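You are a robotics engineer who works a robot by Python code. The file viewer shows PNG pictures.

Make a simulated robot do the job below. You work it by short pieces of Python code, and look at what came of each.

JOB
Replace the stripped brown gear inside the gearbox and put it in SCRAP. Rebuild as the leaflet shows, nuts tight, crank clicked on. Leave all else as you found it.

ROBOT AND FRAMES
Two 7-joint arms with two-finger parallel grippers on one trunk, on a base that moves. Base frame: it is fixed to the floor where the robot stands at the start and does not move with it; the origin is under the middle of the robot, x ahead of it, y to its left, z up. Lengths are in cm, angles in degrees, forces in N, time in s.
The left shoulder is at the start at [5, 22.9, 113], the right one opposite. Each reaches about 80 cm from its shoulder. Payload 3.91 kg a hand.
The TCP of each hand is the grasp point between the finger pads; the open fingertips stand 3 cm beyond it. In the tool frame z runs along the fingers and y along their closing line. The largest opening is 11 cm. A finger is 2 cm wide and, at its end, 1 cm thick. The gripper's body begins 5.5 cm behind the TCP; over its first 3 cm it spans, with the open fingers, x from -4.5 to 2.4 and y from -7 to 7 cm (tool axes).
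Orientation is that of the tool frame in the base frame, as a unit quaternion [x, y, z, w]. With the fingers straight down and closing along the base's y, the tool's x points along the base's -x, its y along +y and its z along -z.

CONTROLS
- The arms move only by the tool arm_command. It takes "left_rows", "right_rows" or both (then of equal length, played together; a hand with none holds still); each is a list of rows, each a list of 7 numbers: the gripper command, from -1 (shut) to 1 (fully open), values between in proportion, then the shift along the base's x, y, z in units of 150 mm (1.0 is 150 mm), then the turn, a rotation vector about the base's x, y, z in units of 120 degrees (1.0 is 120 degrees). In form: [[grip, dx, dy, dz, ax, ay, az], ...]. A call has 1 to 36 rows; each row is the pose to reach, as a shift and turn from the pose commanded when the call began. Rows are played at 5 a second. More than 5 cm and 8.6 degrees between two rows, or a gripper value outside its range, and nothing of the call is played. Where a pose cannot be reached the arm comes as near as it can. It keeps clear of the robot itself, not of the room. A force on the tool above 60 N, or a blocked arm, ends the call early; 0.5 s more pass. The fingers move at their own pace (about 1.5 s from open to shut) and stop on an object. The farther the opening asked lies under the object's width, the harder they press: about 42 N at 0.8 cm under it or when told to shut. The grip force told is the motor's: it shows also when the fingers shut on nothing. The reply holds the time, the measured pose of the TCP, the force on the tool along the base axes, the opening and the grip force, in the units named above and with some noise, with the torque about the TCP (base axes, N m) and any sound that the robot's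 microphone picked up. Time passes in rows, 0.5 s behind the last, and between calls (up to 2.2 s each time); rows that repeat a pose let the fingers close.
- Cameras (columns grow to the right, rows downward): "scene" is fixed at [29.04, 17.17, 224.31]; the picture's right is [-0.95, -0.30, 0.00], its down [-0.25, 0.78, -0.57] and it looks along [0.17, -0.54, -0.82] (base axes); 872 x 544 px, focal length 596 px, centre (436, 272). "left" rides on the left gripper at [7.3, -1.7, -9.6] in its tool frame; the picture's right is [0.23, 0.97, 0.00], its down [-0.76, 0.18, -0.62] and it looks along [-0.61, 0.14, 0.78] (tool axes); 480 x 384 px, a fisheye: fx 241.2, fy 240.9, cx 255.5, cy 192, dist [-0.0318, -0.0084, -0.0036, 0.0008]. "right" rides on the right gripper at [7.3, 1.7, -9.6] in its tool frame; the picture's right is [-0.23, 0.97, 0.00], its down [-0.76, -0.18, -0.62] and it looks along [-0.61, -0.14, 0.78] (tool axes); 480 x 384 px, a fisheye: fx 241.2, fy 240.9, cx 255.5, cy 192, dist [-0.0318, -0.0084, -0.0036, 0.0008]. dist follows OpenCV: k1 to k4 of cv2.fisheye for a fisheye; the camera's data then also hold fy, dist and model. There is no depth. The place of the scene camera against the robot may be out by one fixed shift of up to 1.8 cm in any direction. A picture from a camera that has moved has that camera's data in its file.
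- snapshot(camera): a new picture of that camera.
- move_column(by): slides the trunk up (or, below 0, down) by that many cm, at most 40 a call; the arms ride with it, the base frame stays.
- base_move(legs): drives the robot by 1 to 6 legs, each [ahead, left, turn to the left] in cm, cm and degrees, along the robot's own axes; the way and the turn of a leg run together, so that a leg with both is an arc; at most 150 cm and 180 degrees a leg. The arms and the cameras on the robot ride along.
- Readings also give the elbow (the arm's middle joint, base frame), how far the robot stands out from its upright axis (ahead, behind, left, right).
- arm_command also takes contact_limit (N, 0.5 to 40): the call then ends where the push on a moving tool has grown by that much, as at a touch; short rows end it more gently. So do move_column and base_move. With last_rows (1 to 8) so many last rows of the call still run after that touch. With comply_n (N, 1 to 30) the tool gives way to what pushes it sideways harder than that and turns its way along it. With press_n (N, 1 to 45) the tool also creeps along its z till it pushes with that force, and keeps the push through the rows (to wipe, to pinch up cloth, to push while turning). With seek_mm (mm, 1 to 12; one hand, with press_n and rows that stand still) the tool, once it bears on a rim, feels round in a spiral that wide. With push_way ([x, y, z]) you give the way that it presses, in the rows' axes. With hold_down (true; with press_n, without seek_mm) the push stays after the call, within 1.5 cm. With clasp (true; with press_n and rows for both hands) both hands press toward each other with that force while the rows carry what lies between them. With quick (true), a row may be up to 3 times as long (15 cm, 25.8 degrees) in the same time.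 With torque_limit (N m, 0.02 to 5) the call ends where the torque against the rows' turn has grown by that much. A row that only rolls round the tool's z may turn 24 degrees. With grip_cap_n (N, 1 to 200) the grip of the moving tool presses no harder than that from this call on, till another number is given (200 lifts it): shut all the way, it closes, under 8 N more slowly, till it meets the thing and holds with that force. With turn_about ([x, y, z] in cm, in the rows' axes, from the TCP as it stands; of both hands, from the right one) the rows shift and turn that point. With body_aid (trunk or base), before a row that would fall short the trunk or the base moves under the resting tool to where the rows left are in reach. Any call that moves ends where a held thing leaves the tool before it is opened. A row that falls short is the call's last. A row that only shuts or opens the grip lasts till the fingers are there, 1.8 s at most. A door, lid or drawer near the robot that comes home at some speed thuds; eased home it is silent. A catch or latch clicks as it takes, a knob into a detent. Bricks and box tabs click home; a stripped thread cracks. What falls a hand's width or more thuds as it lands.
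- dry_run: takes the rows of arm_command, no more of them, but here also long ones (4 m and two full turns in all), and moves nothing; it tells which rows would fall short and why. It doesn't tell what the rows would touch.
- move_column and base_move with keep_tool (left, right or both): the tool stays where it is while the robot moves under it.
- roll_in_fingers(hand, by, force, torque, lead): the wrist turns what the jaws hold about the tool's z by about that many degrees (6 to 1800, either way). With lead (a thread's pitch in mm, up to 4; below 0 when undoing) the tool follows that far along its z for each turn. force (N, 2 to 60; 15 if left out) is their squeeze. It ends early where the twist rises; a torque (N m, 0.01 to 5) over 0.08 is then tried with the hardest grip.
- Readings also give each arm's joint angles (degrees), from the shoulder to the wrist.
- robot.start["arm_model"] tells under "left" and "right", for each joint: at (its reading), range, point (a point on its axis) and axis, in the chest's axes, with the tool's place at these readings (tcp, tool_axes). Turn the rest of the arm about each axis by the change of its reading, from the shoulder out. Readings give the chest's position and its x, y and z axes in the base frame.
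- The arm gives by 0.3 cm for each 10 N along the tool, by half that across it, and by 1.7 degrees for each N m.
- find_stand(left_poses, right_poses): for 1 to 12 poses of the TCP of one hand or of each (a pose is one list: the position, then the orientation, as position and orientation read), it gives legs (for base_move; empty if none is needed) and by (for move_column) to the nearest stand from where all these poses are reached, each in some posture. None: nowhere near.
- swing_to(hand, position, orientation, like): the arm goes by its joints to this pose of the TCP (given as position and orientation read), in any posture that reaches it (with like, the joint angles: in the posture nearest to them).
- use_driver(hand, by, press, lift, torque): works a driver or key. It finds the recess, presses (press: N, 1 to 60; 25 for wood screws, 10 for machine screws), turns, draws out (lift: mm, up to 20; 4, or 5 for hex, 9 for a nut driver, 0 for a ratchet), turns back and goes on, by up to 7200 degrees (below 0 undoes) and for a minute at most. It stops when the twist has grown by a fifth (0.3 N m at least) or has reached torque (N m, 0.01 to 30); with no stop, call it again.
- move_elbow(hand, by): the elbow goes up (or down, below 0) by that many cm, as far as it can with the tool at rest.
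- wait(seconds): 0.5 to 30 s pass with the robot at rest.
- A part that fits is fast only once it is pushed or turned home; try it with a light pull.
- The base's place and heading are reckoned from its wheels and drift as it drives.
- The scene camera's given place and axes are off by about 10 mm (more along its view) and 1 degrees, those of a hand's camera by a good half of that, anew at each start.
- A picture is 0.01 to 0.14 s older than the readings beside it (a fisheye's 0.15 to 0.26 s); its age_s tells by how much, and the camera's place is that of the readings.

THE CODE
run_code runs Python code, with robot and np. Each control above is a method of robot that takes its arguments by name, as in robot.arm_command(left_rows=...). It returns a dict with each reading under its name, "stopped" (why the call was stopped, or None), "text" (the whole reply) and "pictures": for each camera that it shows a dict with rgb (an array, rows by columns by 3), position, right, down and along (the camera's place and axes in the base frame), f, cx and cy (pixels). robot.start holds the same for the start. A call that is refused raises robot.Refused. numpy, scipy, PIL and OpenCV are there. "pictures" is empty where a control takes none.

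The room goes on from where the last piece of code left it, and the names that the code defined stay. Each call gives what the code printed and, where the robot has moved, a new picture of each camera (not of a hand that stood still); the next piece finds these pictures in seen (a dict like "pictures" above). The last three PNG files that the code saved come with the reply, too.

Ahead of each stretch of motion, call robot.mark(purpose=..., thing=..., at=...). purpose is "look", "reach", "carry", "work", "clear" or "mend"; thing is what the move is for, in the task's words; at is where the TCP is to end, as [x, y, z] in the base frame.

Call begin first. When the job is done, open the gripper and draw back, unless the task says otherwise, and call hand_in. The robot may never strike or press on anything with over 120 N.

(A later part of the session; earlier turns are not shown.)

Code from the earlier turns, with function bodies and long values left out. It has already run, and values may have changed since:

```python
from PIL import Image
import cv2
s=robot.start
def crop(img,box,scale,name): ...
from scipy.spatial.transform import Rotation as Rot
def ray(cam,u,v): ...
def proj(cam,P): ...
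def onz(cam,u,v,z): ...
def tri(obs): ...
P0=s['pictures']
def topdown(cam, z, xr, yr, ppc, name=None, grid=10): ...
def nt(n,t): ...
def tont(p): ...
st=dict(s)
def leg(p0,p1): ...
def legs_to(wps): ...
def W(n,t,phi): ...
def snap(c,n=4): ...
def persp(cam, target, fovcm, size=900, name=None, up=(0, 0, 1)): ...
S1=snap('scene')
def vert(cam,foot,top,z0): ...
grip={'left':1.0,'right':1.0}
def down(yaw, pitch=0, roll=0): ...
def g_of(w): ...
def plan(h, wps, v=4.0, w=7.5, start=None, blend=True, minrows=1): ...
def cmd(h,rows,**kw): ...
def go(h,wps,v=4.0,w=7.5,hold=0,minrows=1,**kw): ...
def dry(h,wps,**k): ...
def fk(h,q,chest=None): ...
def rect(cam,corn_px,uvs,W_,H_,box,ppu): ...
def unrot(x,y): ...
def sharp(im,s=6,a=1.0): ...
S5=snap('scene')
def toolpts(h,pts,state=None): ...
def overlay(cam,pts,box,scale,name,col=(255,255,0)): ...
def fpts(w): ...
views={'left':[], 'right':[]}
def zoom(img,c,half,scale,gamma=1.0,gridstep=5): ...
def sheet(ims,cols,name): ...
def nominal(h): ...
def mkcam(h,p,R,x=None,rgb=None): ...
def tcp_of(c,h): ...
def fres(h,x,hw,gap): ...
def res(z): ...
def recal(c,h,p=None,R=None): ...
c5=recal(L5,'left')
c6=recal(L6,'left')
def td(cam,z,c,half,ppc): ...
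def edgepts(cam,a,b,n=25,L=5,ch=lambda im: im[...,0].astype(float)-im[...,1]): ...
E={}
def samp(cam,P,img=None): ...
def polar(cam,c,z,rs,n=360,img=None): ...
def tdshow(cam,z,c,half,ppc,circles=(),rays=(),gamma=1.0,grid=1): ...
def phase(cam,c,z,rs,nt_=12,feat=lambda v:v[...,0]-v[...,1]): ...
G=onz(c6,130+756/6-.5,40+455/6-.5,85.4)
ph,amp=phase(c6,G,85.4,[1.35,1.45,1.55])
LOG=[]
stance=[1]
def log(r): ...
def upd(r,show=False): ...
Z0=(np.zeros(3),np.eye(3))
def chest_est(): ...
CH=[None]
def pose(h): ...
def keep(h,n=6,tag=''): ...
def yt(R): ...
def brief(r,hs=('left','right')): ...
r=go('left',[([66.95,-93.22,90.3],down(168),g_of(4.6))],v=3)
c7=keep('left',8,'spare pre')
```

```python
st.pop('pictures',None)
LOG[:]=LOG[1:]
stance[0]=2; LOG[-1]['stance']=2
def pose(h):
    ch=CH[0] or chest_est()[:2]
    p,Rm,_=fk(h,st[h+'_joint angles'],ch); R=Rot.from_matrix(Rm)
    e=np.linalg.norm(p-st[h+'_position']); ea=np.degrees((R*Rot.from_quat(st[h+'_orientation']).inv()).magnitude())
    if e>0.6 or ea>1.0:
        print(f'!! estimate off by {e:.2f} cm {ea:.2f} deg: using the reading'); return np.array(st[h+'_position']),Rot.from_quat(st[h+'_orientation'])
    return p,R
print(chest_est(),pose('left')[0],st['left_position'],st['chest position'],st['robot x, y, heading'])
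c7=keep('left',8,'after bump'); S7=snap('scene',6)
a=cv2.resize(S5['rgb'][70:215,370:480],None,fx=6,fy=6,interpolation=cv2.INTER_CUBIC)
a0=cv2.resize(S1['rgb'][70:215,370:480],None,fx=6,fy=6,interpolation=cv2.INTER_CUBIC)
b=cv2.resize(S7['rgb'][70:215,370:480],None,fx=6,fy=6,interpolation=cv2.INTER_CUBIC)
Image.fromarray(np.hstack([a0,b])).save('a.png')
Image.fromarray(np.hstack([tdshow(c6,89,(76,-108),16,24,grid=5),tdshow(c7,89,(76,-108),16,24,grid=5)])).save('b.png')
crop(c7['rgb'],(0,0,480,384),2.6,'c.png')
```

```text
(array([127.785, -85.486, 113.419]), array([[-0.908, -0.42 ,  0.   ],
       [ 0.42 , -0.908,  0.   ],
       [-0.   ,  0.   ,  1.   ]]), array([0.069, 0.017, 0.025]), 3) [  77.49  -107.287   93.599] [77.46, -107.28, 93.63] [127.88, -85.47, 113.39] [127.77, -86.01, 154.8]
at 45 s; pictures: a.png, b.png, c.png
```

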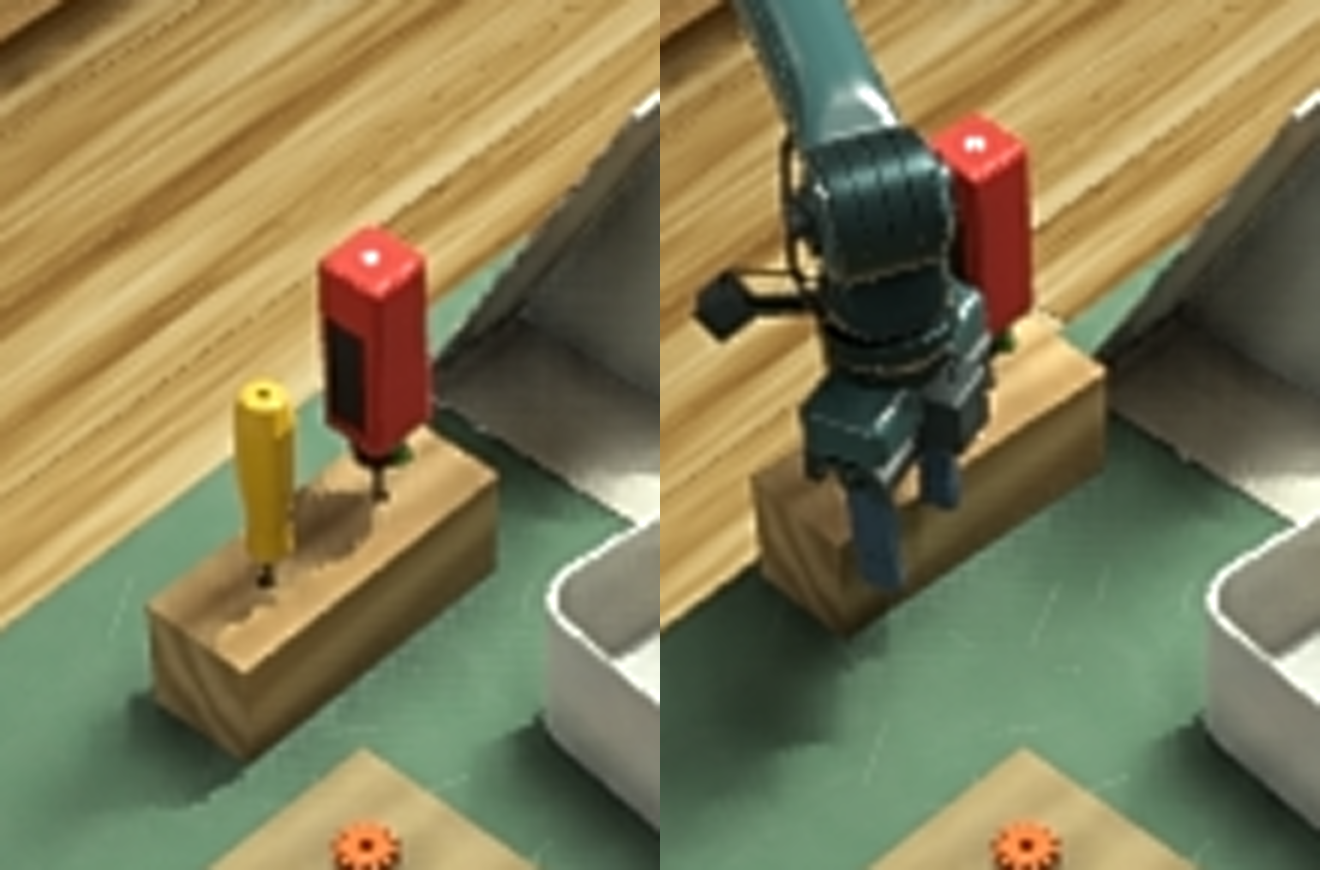

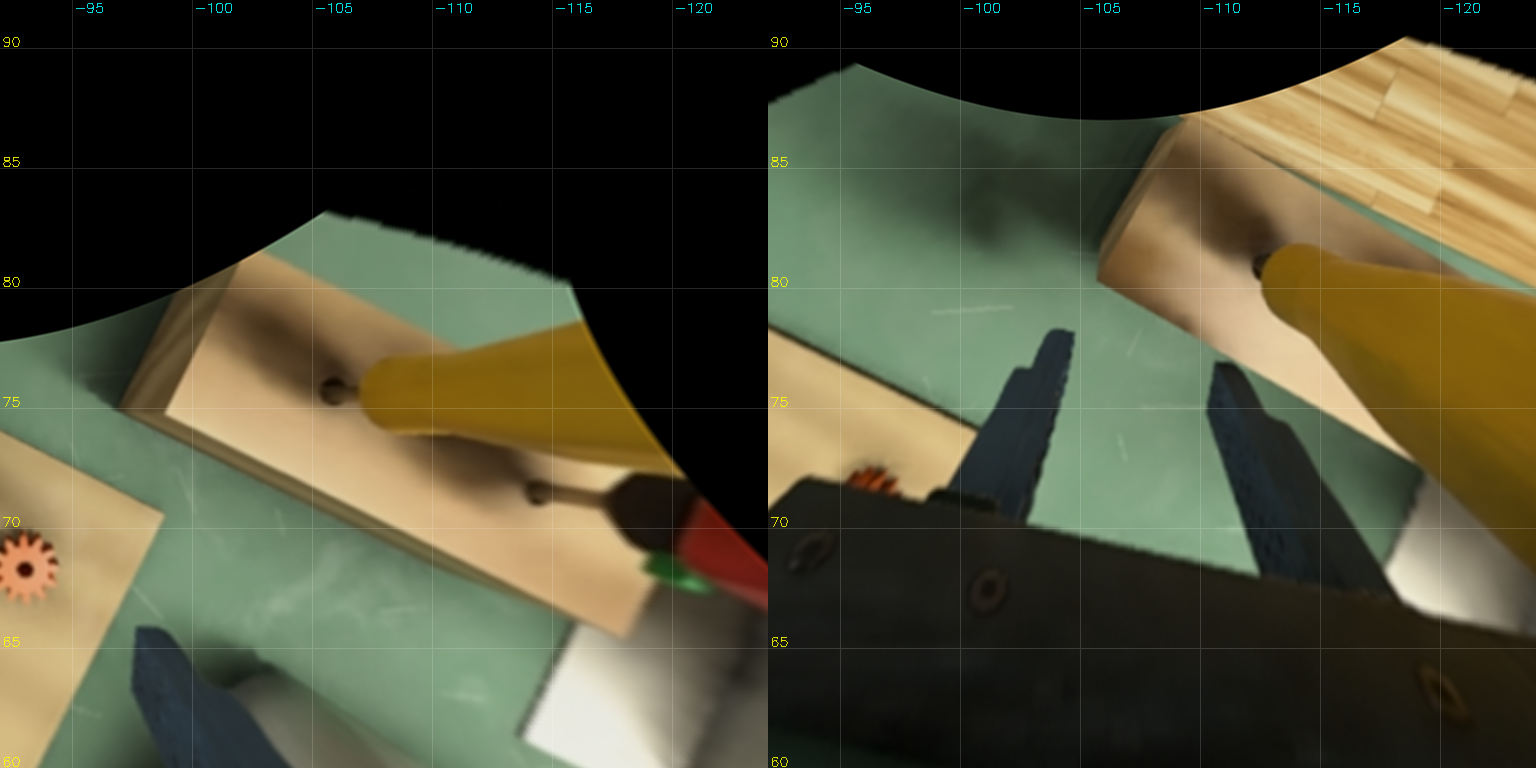

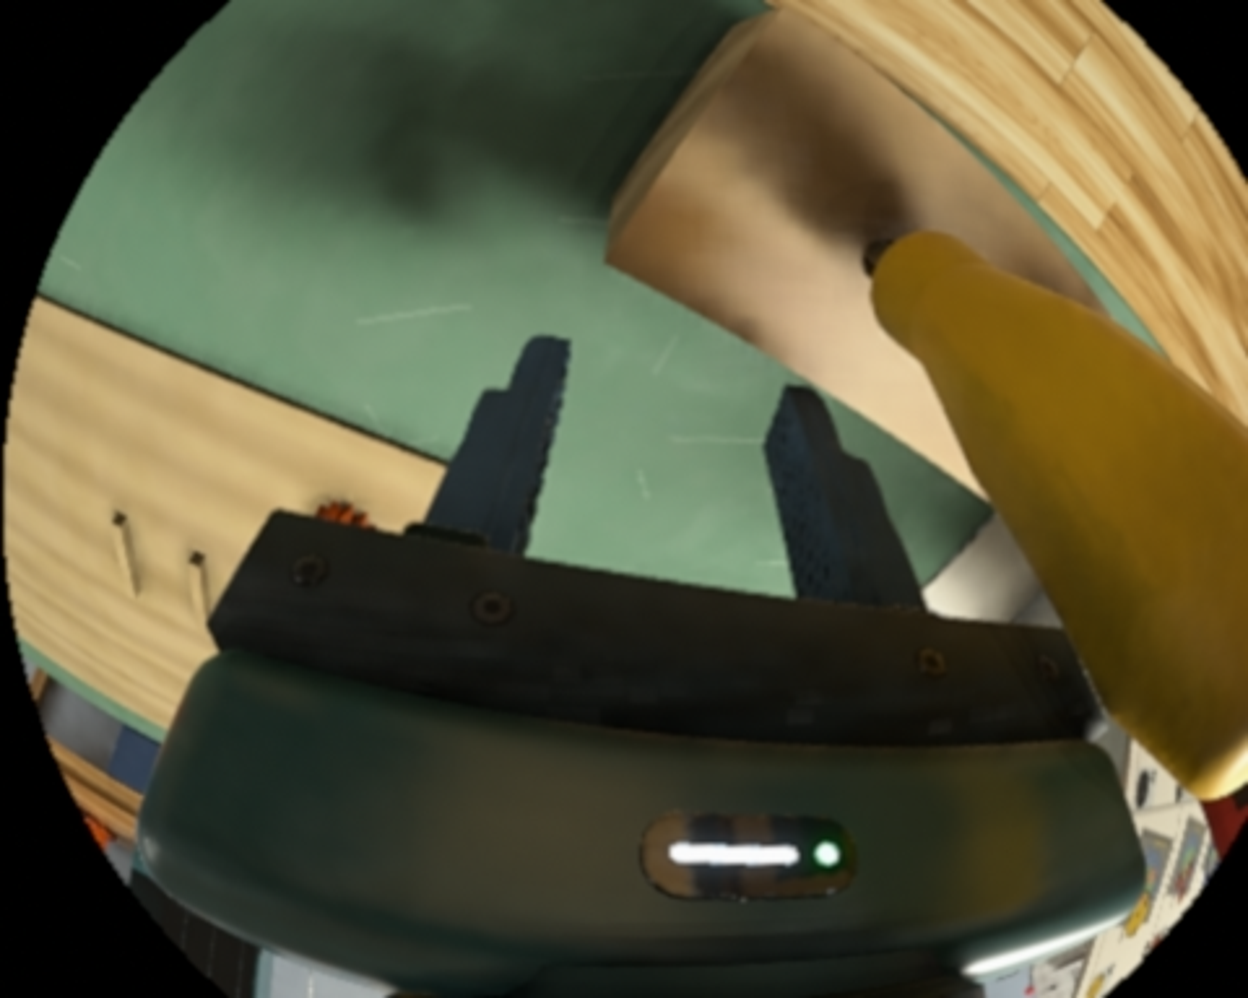

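```python
def sp(x,y): return (370+x/6-.5,70+y/6-.5)
for nm,a,b,z in [('bottom near-left',(247,762),(185,637),84.3),('bottom near-right',(497,570),(445,463),84.3),('top near-left',(246,673),(182,545),89.3),('top far-left',(149,606),(91,478),89.3),('top near-right',(498,476),(446,368),89.3)]:
    A_,B_=onz(S1,*sp(*a),z),onz(S7,*sp(*b),z); print(nm,A_,B_,B_-A_)
print(tri([(c5,*proj(c5,[0,0,0])*0+np.array([130+0,0])+[172,79]),(c6,130+1277/6-.5,40+80/6-.5)]))
for z in (89,89.3,89.6):
    print(z,onz(c6,130+1277/6-.5,40+80/6-.5,z),onz(c7,606/2.6-.3,263/2.6-.3,z),onz(c7,985/2.6-.3,497/2.6-.3,z),onz(c7,785/2.6-.3,8/2.6-.3,z),onz(c7,876/2.6-.3,260/2.6-.3,z))
crop(c5['rgb'],(270,20,400,130),8,'a.png')
```

```text
bottom near-left [ 74.426 -99.716  84.3  ] [  80.471 -107.117   84.3  ] [ 6.045 -7.401 -0.   ]
bottom near-right [  66.005 -116.932   84.3  ] [  71.121 -123.948   84.3  ] [ 5.116 -7.015 -0.   ]
top near-left [  74.826 -101.258   89.3  ] [  80.999 -108.868   89.3  ] [ 6.173 -7.61  -0.   ]
top far-left [  81.162 -104.197   89.3  ] [  87.305 -112.103   89.3  ] [ 6.143 -7.906 -0.   ]
top near-right [  66.637 -118.832   89.3  ] [  71.749 -125.983   89.3  ] [ 5.112 -7.152 -0.   ]
(array([  74.817, -100.843,   83.295]), [[0.5, 0.7], [-0.9, -1.2]])
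89 [ 74.792 -98.871  89.   ] [  80.287 -105.739   89.   ] [  72.985 -118.664   89.   ] [  87.065 -109.601   89.   ] [  80.807 -112.564   89.   ]
89.3 [ 74.796 -98.761  89.3  ] [  80.386 -105.755   89.3  ] [  73.231 -118.418   89.3  ] [  87.027 -109.539   89.3  ] [  80.896 -112.442   89.3  ]
89.6 [ 74.8   -98.651  89.6  ] [  80.485 -105.77    89.6  ] [  73.478 -118.173   89.6  ] [  86.989 -109.476   89.6  ] [  80.984 -112.32    89.6  ]
at 45 s; pictures: a.png
```

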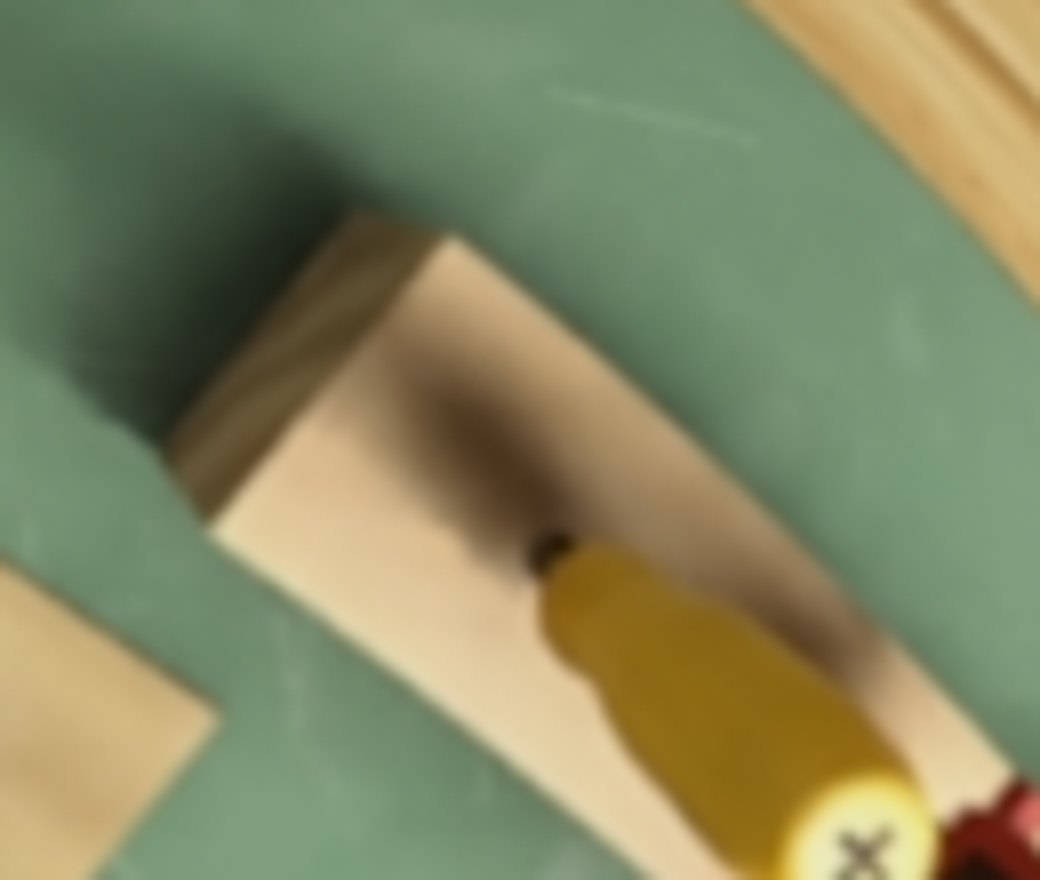

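```python
Rb=down(240.4,40); pg=np.array([82.6,-109.6,88.6]); pre=pg-7.5*Rb.apply([0,0,1])
wps=[([76,-99.5,97],down(183,8),g_of(7)),([82.5,-99,98],down(222,30),g_of(9)),(pre,Rb,g_of(9.5))]
print(pose('left')[0],st['left_position'])
dr=dry('left',wps+[(pg,None,None),(pg+[-5.95,7.4,0],down(243.4,40),None)],v=3)
if 'every row' in dr['text']:
    robot.mark(purpose='mend',thing='driver block',at=pg.tolist())
    r=go('left',wps,v=3); print(r['left_elbow'],r['trunk travel left (down, up)'])
    c8=keep('left',4,'block pre')
    Image.fromarray(tdshow(c8,90.4,(82,-110),9,50,[(pg,0.3)],[(pg,240.4+90,-4.75,4.75),(pg,240.4,-3,6)])).save('a.png')
```

```text
[  77.49  -107.287   93.599] [77.46, -107.28, 93.63]
every row is in reach
t=48.9 stopped=None
 left: p=[  85.01 -105.27   94.24] (read [85.04, -105.3, 94.37]) yaw=-119.9 tilt=40.4 F=[0.3, 1.0, 1.1] T=[0.02, 0.0, 0.03] w=9.49 gf=0.1 q=[111.9, 65.2, -126.5, 139.8, -112.6, 109.8, -22.9]
  * stops so far: 1, the hardest at 64 N
[89.52, -123.1, 118.32] [-35.5, 14.8]
at 49 s; pictures: scene, left, a.png
```

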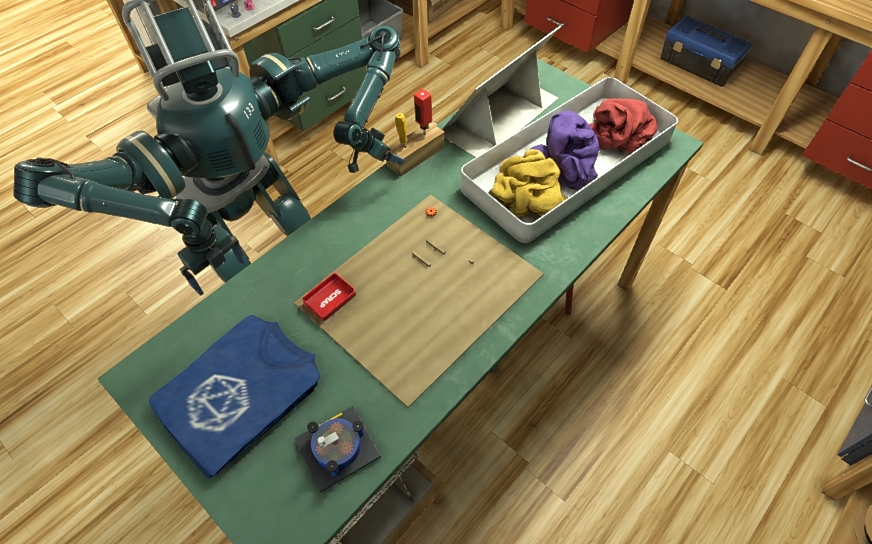

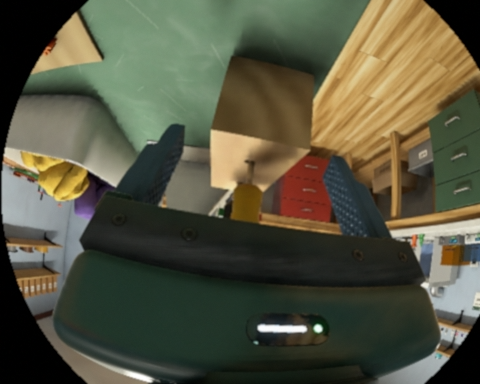

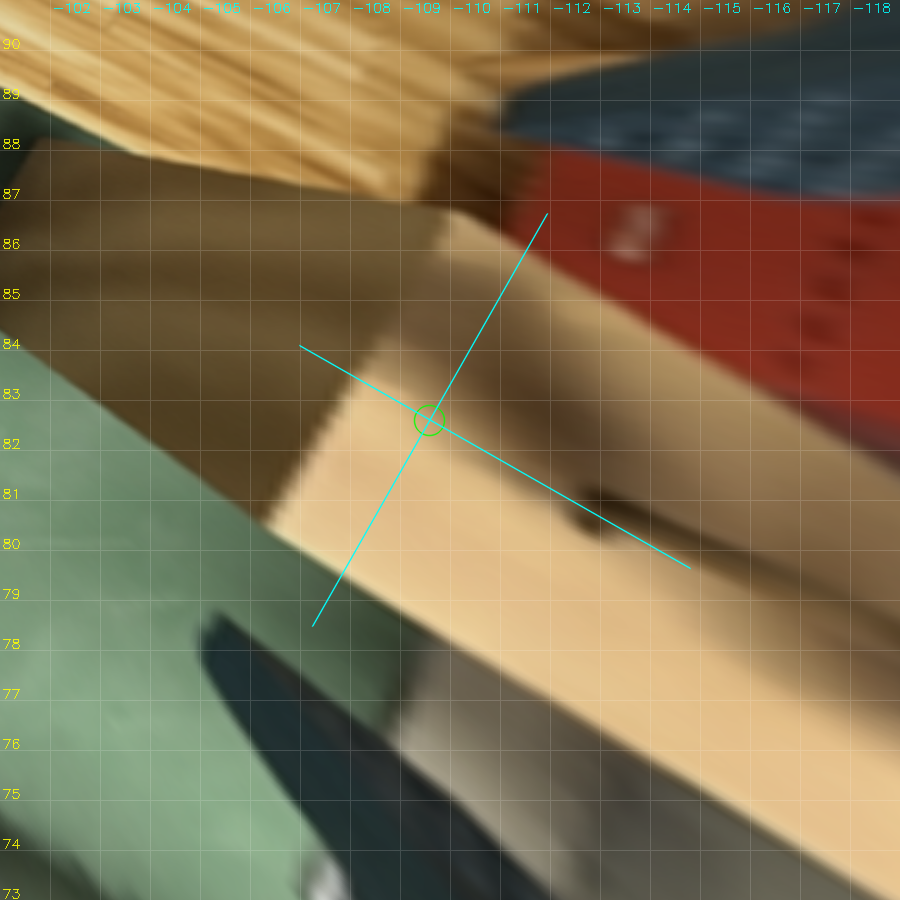

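```python
def shut(h,w=None,n=1,**kw):
    g=-1.0 if w is None else g_of(w)
    return cmd(h,[[g,0,0,0,0,0,0]]*n,**kw)
robot.mark(purpose='mend',thing='driver block',at=(pg+[-5.95,7.4,0]).tolist())
r=go('left',[(pg,Rb,g_of(8.8))],v=2,contact_limit=8)
if not r['stopped']:
    r=shut('left',6.0,2)
    if 6.5<r['left_width']<7.4:
        p,R=pose('left')
        r=go('left',[(p+[-5.85,7.35,0.05],Rot.from_euler('z',3,degrees=True)*R,None)],v=1.0,contact_limit=25)
        S8=snap('scene',4)
        Image.fromarray(np.hstack([a0,cv2.resize(S8['rgb'][70:215,370:480],None,fx=6,fy=6,interpolation=cv2.INTER_CUBIC)])).save('a.png')
```

```text
t=53.0 stopped=None
 left: p=[  82.57 -109.61   89.06] (read [82.46, -109.68, 88.86]) yaw=-119.6 tilt=40.1 F=[1.3, 0.1, 0.7] T=[0.0, 0.03, -0.01] w=8.88 gf=0.1 q=[105.3, 73.7, -130.4, 134.1, -126.3, 103.2, -31.3]
  * stops so far: 1, the hardest at 64 N
t=54.2 stopped=None
 left: p=[  82.54 -109.62   89.06] (read [82.46, -109.68, 88.91]) yaw=-119.7 tilt=40.1 F=[-0.5, 0.0, -0.2] T=[0.06, 0.17, -0.12] w=6.99 gf=42.1 q=[105.4, 73.9, -130.4, 134.3, -126.6, 103.2, -31.5]
  * left_mean force: [0.18, 0.17, 0.21]
  * right_mean force: [0.18, -0.13, -0.09]
  * stops so far: 1, the hardest at 64 N
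t=58.4 stopped=None
 left: p=[  76.75 -102.31   89.01] (read [76.81, -102.28, 88.87]) yaw=-116.0 tilt=39.9 F=[2.7, -1.8, -0.6] T=[0.02, 0.0, 0.28] w=6.98 gf=41.8 q=[100.6, 55.2, -122.4, 116.6, -114.6, 101.4, -28.1]
  * stops so far: 1, the hardest at 64 N
at 58 s; pictures: scene, left, a.png
```

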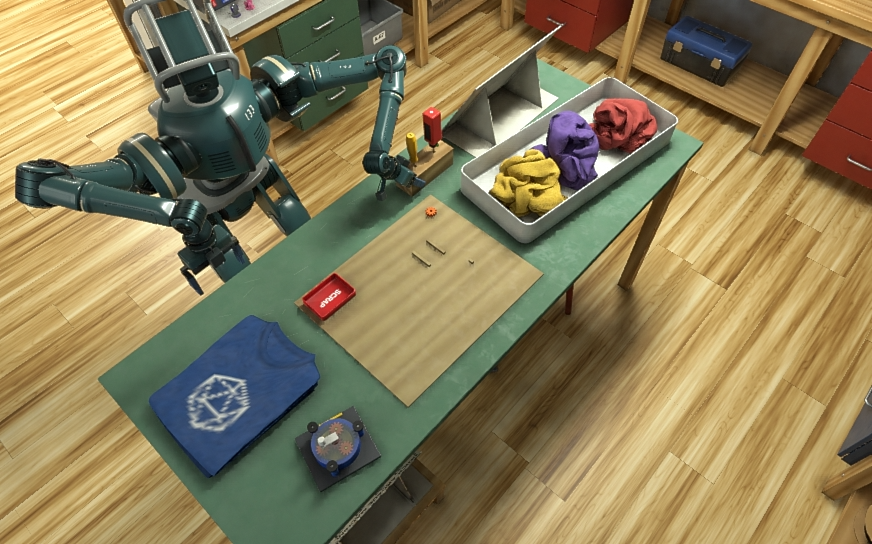

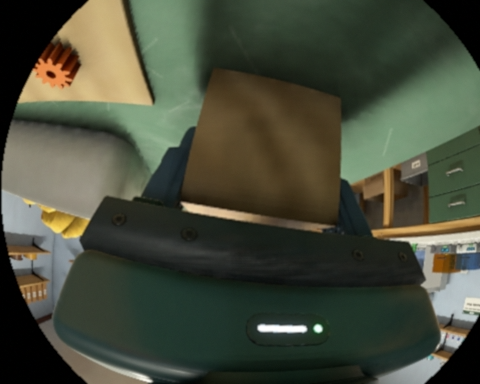

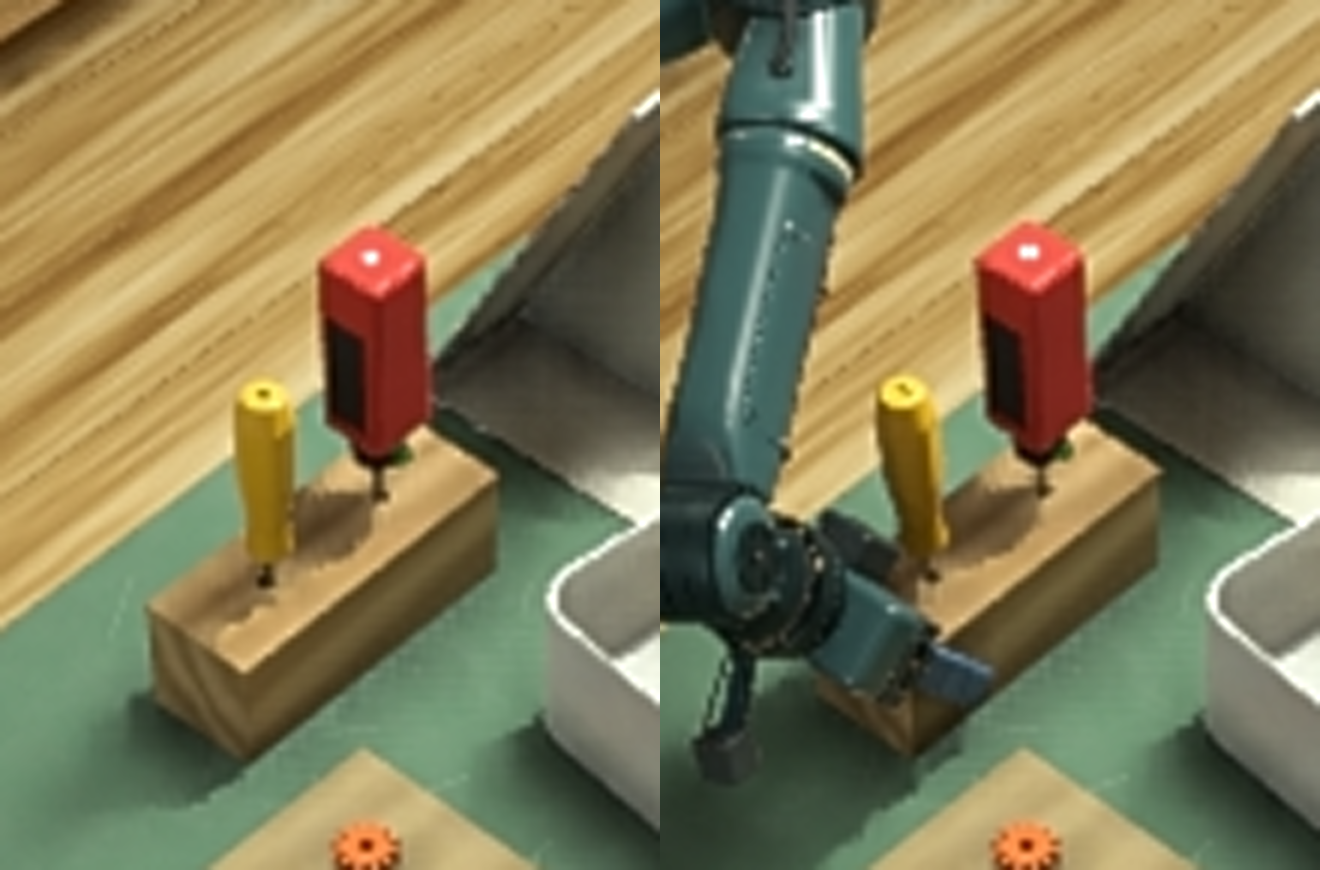

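```python
ca=chest_est()[1]
for l in LOG:
    o=[l['t'],l['trunk'],l['chest']]
    for h in ('left','right'):
        f=ca@fk(h,l[h]['q'],Z0)[0]; o.append(np.round(l[h]['p']-f,2))
        if l[h]['cam'] is not None: o.append(np.round(l[h]['cam']-f,2))
    print(*o, l['right']['q'])
print(P0['right']['position'], s['trunk travel left (down, up)'])
```

```text
45.2 -35.5 [127.88 -85.47 113.39] [127.77 -85.53 113.46] [127.68 -85.53 113.41] [ -21.9  133.7   28.8  113.2  -52.4   75.2 -142.4]
48.9 -35.5 [127.82 -85.43 113.84] [127.85 -85.54 113.78] [127.88 -85.51 114.  ] [ -22.3  133.6   28.5  113.6  -53.    74.5 -142.2]
53.0 -35.5 [127.72 -85.64 113.12] [127.7  -85.61 113.32] [127.9  -85.51 113.32] [ -21.7  133.8   28.8  113.   -52.3   75.4 -142.6]
54.2 -35.5 [127.73 -85.65 113.12] [127.72 -85.61 113.3 ] [127.9  -85.51 113.32] [ -21.7  133.8   28.8  113.   -52.3   75.4 -142.6]
58.4 -35.5 [127.73 -85.67 113.11] [127.86 -85.52 113.26] [127.88 -85.56 113.28] [ -21.6  133.8   28.8  113.   -52.3   75.5 -142.5]
[ 31.75 -26.32 117.43] [-35.0, 15.3]
at 58 s; pictures: none, as the robot has not moved
```

```python
OTH={'left':'right','right':'left'}
EST={}
def fkb(h,q,ca): p,Rm,_=fk(h,q,Z0); return ca@p,ca@Rm
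def est_init():
    c,ca,_,_=chest_est(); l=LOG[-1]
    cz=np.mean([l['chest'][2]]+[l[h]['p'][2]-fkb(h,l[h]['q'],ca)[0][2] for h in OTH])
    EST.update(xy=c[:2],ca=ca,cz=cz,Z={h:cz+fkb(h,l[h]['q'],ca)[0][2] for h in OTH})
def est_step(moved):
    o=OTH[moved]; ca=EST['ca']
    EST['cz']=EST['Z'][o]-fkb(o,st[o+'_joint angles'],ca)[0][2]
    EST['Z'][moved]=EST['cz']+fkb(moved,st[moved+'_joint angles'],ca)[0][2]
def pose(h):
    p,Rm=fkb(h,st[h+'_joint angles'],EST['ca']); p=p+[*EST['xy'],EST['cz']]; R=Rot.from_matrix(Rm)
    e=np.linalg.norm(p-st[h+'_position']); ea=np.degrees((R*Rot.from_quat(st[h+'_orientation']).inv()).magnitude())
    if e>0.55 or ea>0.8:
        print(f'!! estimate off by {e:.2f} cm {ea:.2f} deg: using the reading'); return np.array(st[h+'_position']),Rot.from_quat(st[h+'_orientation'])
    return p,R
CMD={'left':None,'right':None}
def cpose(h): return CMD[h] if CMD[h] is not None else pose(h)
def cmd(h,rows,quiet=False,**kw):
    p0,R0=cpose(h)
    r=robot.arm_command(**{h+'_rows':rows},**kw); upd(r); est_step(h); grip[h]=rows[-1][0]
    special=any(k in kw for k in ('press_n','comply_n','seek_mm','body_aid','turn_about'))
    if r['stopped'] or special or 'short' in r['text']: CMD[h]=None
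    else:
        CMD[h]=(p0+15*np.array(rows[-1][1:4]),Rot.from_rotvec(np.radians(120*np.array(rows[-1][4:7])))*R0)
        if np.linalg.norm(CMD[h][0]-st[h+'_position'])>1.5: print('!! command and reading differ'); CMD[h]=None
    if not quiet:
        brief(r,(h,))
        if CMD[h] is not None: print('  est-cmd',np.round(pose(h)[0]-CMD[h][0],2))
    return r
def go(h,wps,v=4.0,w=7.5,hold=0,minrows=1,**kw):
    rows=plan(h,wps,v,w,start=cpose(h),minrows=minrows); rows+= [rows[-1]]*hold
    assert len(rows)<=36,len(rows)
    return cmd(h,rows,**kw)
def dry(h,wps,**k):
    r=robot.dry_run(**{h+'_rows':plan(h,wps,start=cpose(h),**k)[:36]}); print(r['text']); return r
_ob=brief
def brief(r,hs=('left','right')):
    r=dict(r); r['text']='\n'.join(l for l in r['text'].split('\n') if not l.startswith(('stops so far','stopped in')) and not ('_mean force' in l and l.split('_')[0] not in hs)); _ob(r,hs)
est_init(); print(EST,pose('left')[0],st['left_position'])
zr=[l['right']['p'][2] for l in LOG]; print(zr)
for l in LOG: print(l['t'],EST['Z']['right']-fkb('right',l['right']['q'],ca)[0][2]+fkb('left',l['left']['q'],ca)[0][2],l['left']['p'][2])
p,R=pose('left')
wps=[(p,R,g_of(8.6)),(p-7.5*R.apply([0,0,1]),R,None),([72,-92.5,97],down(205,15),g_of(6)),([66.95,-93.22,95],down(168),g_of(4.6)),([66.95,-93.22,90.3],None,None)]
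dry('left',wps,v=3)
```

```text
{'xy': array([127.802, -85.552]), 'ca': array([[-0.907, -0.42 , -0.   ],
       [ 0.42 , -0.907,  0.   ],
       [-0.   ,  0.   ,  1.   ]]), 'cz': np.float64(113.21707600047563), 'Z': {'left': np.float64(88.82342761109932), 'right': np.float64(107.81949638842504)}} [  76.751 -102.311   88.823] [76.81, -102.28, 88.87]
[np.float64(107.76), np.float64(107.86), np.float64(107.86), np.float64(107.86), np.float64(107.88)]
45.2 93.63939153649176 93.63
48.9 94.55257639951421 94.37
53.0 88.81585069075385 88.86
54.2 88.8827647667789 88.91
58.4 88.82342761109932 88.87
every row is in reach
at 58 s; pictures: scene
```

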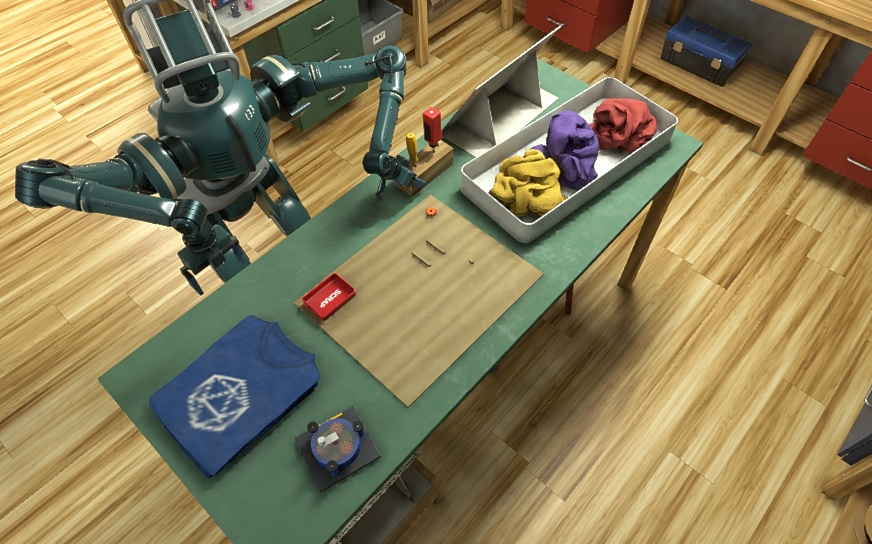

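```python
robot.mark(purpose='clear',thing='driver block',at=(p-7.5*R.apply([0,0,1])).tolist())
r=shut('left',8.6,1,quiet=True)
robot.mark(purpose='reach',thing='spare gear',at=[66.95,-93.22,88])
p,R=cpose('left')
r=go('left',[(p-7.5*R.apply([0,0,1]),R,None),([72,-92.5,97],down(205,15),g_of(6)),([66.95,-93.22,95],down(168),g_of(4.6))],v=3)
def clear_forearm(P,dz=0):
    pts=fk('left',st['left_joint angles'],(np.array([*EST['xy'],EST['cz']]),EST['ca']))[2]
    a,b=pts[3]+[0,0,dz*0.6],pts[5]+[0,0,dz]; k=np.clip((np.array(P)-a)@(b-a)/((b-a)@(b-a)),0,1); return np.linalg.norm(a+k*(b-a)-P)
print(r['left_elbow'],[clear_forearm(P,dz) for dz in (0,-7.6) for P in ([75.8,-105.3,103.3],[72,-114,106])])
c9=keep('left',8,'spare 95')
Image.fromarray(tdshow(c9,85.4,G,3.5,110,[(G,1.7),(G,0.4)],[(G,3+30*k,1,2.1) for k in range(12)])).save('a.png')
```

```text
t=62.8 stopped=None
 left: p=[ 66.85 -93.1   95.03] (read [66.85, -93.03, 94.99]) yaw=167.6 tilt=0.4 F=[-0.5, -0.3, 0.0] T=[0.0, -0.02, -0.03] w=4.59 gf=0.0 q=[100.6, 51.7, -105.3, 83.5, -82.3, 83.9, -137.0]
  est-cmd [-0.1   0.12  0.03]
[85.44, -116.59, 116.81] [np.float64(12.168843293416803), np.float64(13.275950469292615), np.float64(6.054132316794395), np.float64(9.809943777038455)]
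at 63 s; pictures: scene, left, a.png
```

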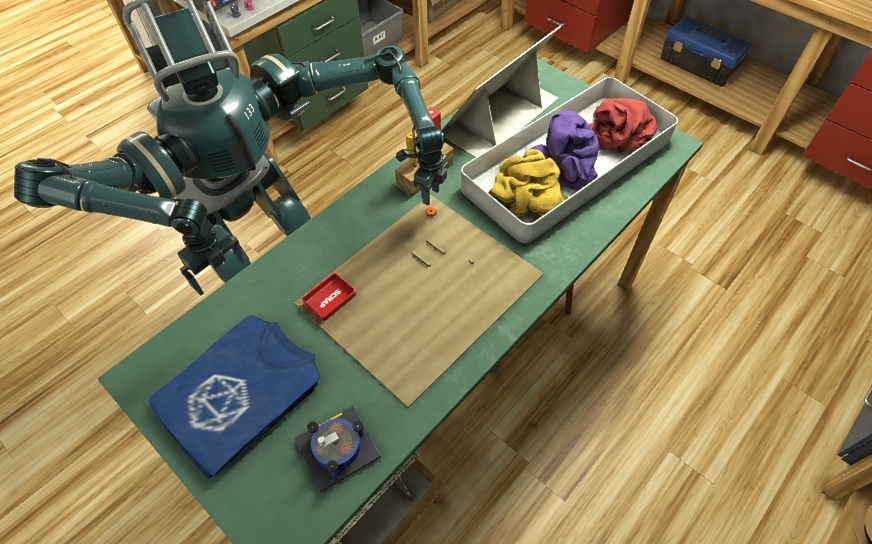

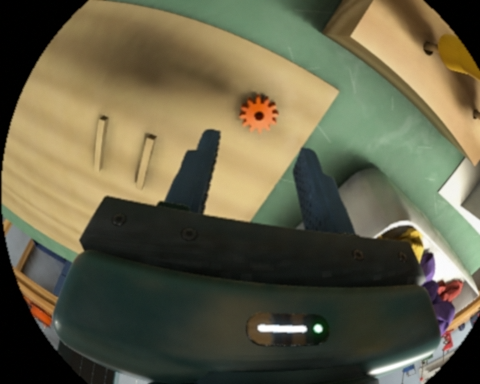

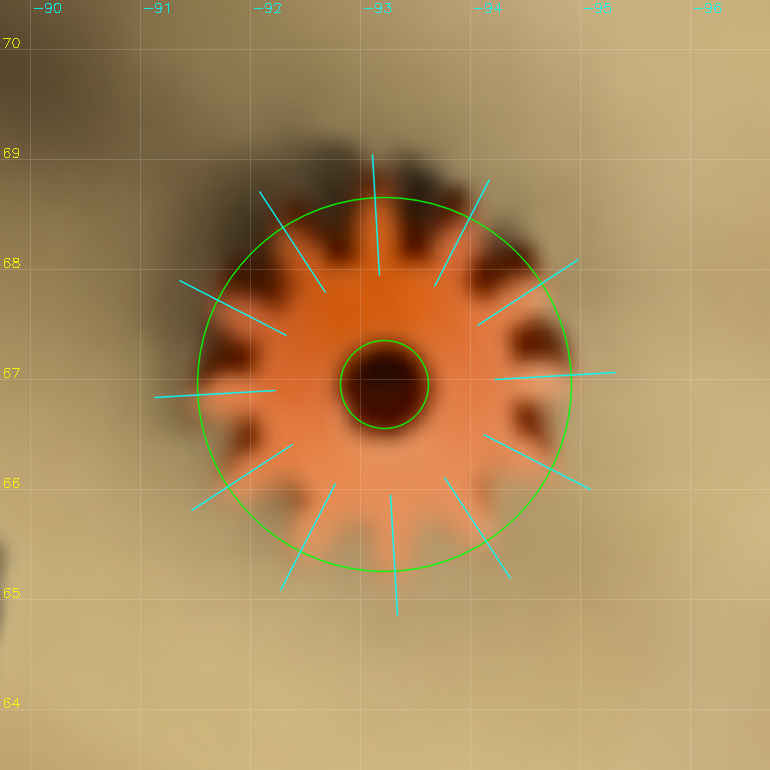

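```python
r=robot.move_elbow(hand='left',by=9); upd(r); est_step('left'); CMD['left']=None; brief(r,('left',)); print(r['left_elbow'])
print([clear_forearm(P,dz) for dz in (0,-7.6) for P in ([75.8,-105.3,103.3],[72,-114,106])])
r=go('left',[([66.92,-93.22,89.6],down(167.5),g_of(4.6))],v=2); print(r['left_elbow'],[clear_forearm(P,dz) for dz in (0,-2.2) for P in ([75.8,-105.3,103.3],[72,-114,106])])
c10=keep('left',8,'spare 89.6')
sheet([zoom(c8['rgb'],(90,55),25,10),zoom(c9['rgb'],(330,92),25,10),zoom(c10['rgb'],(355,100),25,10)],3,'b.png')
Image.fromarray(tdshow(c10,85.4,G,3.5,110,[(G,1.7),(G,0.4)],[(G,3+30*k,1,2.1) for k in range(12)])).save('a.png')
```

```text
t=64.3 stopped=None
 left: p=[ 66.89 -93.14  94.97] (read [66.85, -93.05, 94.99]) yaw=167.8 tilt=0.4 F=[-1.1, 0.1, -0.2] T=[-0.02, -0.01, 0.03] w=4.59 gf=0.0 q=[124.5, 39.7, -146.3, 83.6, -56.8, 64.4, -144.5]
[86.59, -112.51, 125.87]
[np.float64(15.910621522229388), np.float64(18.404585443986324), np.float64(10.111793041911762), np.float64(14.414736124166634)]
t=65.8 stopped=None
 left: p=[ 66.89 -93.19  89.74] (read [66.85, -93.29, 89.73]) yaw=167.7 tilt=0.1 F=[0.3, 0.0, -0.3] T=[-0.01, 0.02, -0.01] w=4.59 gf=0.1 q=[112.4, 44.6, -134.8, 83.4, -69.2, 64.6, -139.6]
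  est-cmd [-0.03  0.03  0.14]
[84.96, -114.02, 120.64] [np.float64(11.099468566548934), np.float64(14.216065223313635), np.float64(9.425408886413827), np.float64(13.142691902272178)]
at 66 s; pictures: scene, left, b.png, a.png
```

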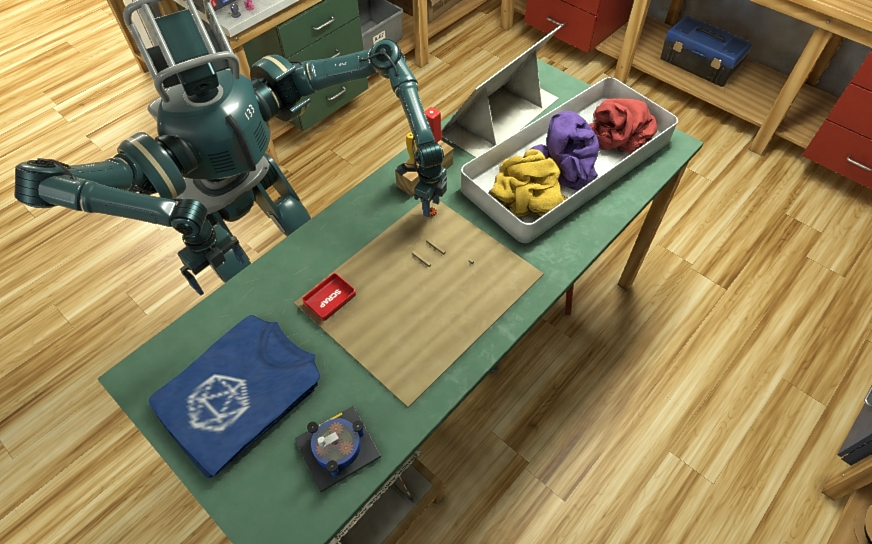

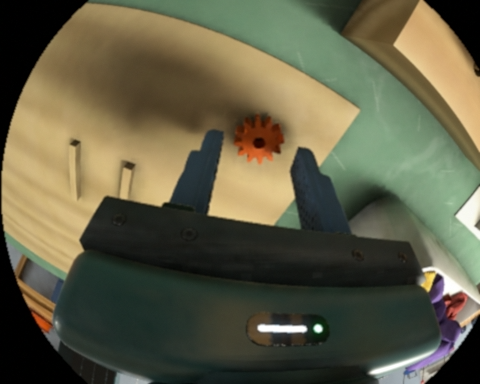

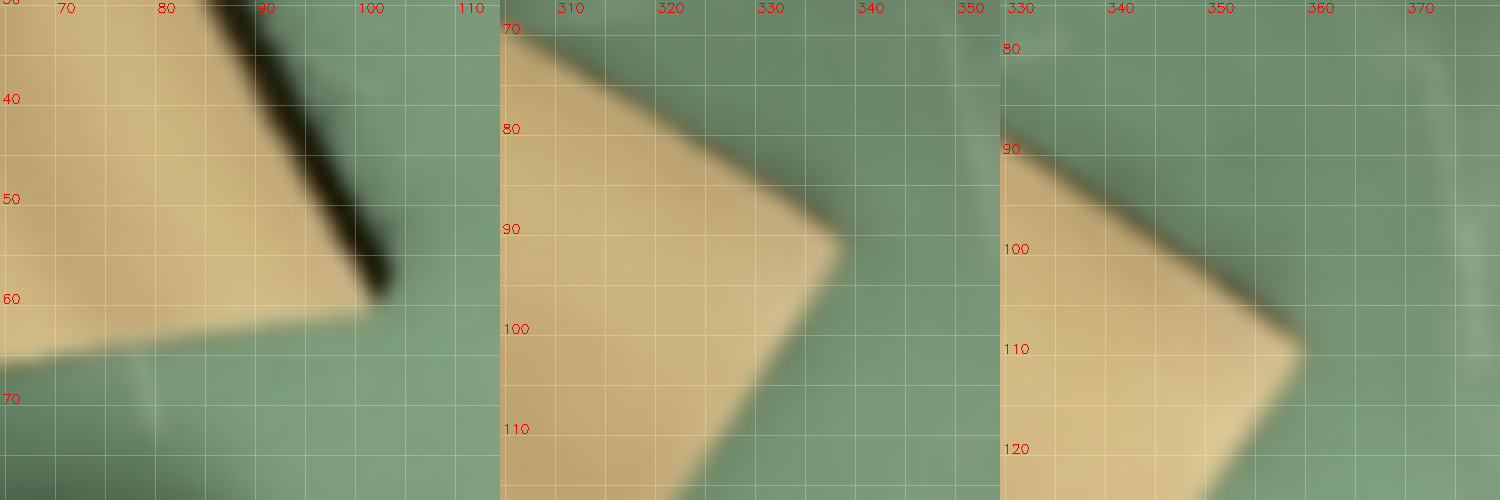

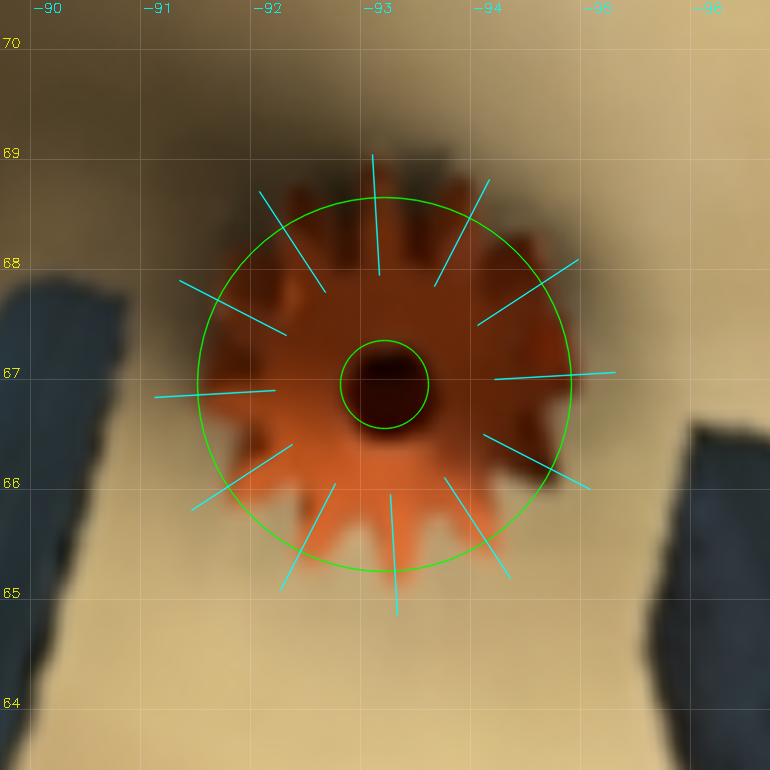

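```python
# c8 was taken with the older pose estimate: redo it
l=[l for l in LOG if l['t']==48.9][0]; p8,R8=fkb('left',l['left']['q'],EST['ca']); cz=107.82-fkb('right',l['right']['q'],EST['ca'])[0][2]
c8=mkcam('left',p8+[*EST['xy'],cz],Rot.from_matrix(R8),rgb=c8['rgb'])
print(tri([(c8,102,61),(c9,339.3,90.8),(c10,360.3,109.3)]))
print(tri([(c8,102,61),(c10,360.3,109.3)]),tri([(c9,339.3,90.8),(c10,360.3,109.3)]))
def darkspot(cam,c,z,r=0.7,ch=0):
    im=td(cam,z,c,r*1.3,60)[...,ch].astype(float); n=im.shape[0]; X,Y=np.meshgrid(*[r*1.3-(np.arange(n)+.5)/60]*2,indexing='ij')
    m=np.hypot(X,Y)<r; ring=(np.hypot(X,Y)>r*0.9)&(np.hypot(X,Y)<r*1.2)
    A_=np.c_[np.ones(ring.sum()),X[ring],Y[ring]]; k=np.linalg.lstsq(A_,im[ring],rcond=None)[0]; bg=k[0]+k[1]*X+k[2]*Y
    lo=np.percentile(im[m],8); w=((im<(bg+lo)/2)&m); return np.array([c[0]+X[w].mean(),c[1]+Y[w].mean(),z]),np.sqrt(w.sum()/np.pi)/60
obs=[]
for c in (c6,c9,c10):
    P,rr=darkspot(c,[66.9,-93.22],85.5); print(P,rr); obs.append((c,*proj(c,P)))
print(tri(obs))
Image.fromarray(np.hstack([zoom(c8['rgb'],(50,42),25,14,0.8),zoom(c10['rgb'],(259,138),35,10,0.6)])).save('a.png')
```

```text
(array([  69.481, -100.516,   84.674]), [[-0.0, -0.1], [0.1, -0.2], [0.0, 0.2]])
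(array([  69.504, -100.509,   84.691]), [[-0.0, -0.1], [0.1, 0.0]]) (array([  69.442, -100.574,   84.527]), [[0.1, -0.1], [-0.1, 0.1]])
[ 66.971 -93.234  85.5  ] 0.3925748801956793
[ 66.957 -93.217  85.5  ] 0.40170315957509733
[ 66.925 -93.28   85.5  ] 0.4253305992375669
(array([ 67.048, -93.237,  85.734]), [[0.1, 0.1], [0.3, -0.1], [-0.6, -0.1]])
at 66 s; pictures: a.png
```

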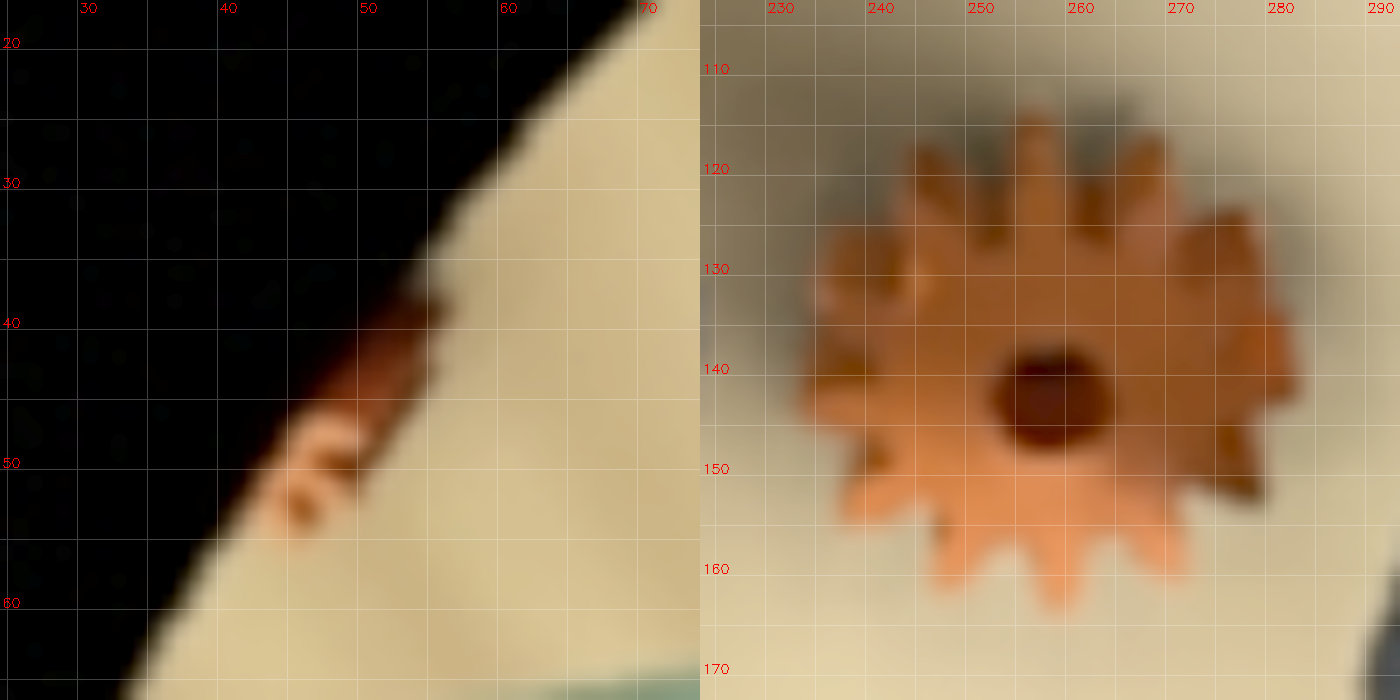

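```python
print(onz(c10,257,113.3,84.67),onz(c10,245.5,116.3,84.67),onz(c10,269,115.3,84.67))
for z in (85.5,85.7,85.9,86.1):
    b=onz(c10,258.7,142.6,z); print(z,b,[round(float(np.linalg.norm(onz(c10,u,v,z)-b)),2) for u,v in [(259.5,163.9),(247.7,162),(271.5,161),(237.3,154.5),(279.8,153),(233.5,143.5),(283,141.5)]],
      [round(float(np.linalg.norm((onz(c10,u,v,84.67)-b)[:2])),2) for u,v in [(257,113.3),(245.5,116.3),(269,115.3)]])
```

```text
[ 68.748 -93.158  84.67 ] [ 68.529 -92.38   84.67 ] [ 68.608 -93.972  84.67 ]
85.5 [ 66.911 -93.277  85.5  ] [1.72, 1.74, 1.74, 1.76, 1.69, 1.72, 1.65] [1.84, 1.85, 1.83]
85.7 [ 67.013 -93.273  85.7  ] [1.7, 1.71, 1.71, 1.73, 1.66, 1.69, 1.63] [1.74, 1.76, 1.74]
85.9 [ 67.114 -93.269  85.9  ] [1.67, 1.69, 1.69, 1.71, 1.64, 1.67, 1.61] [1.64, 1.67, 1.65]
86.1 [ 67.216 -93.265  86.1  ] [1.65, 1.67, 1.66, 1.68, 1.62, 1.65, 1.59] [1.54, 1.58, 1.56]
at 66 s; pictures: none, as the robot has not moved
```

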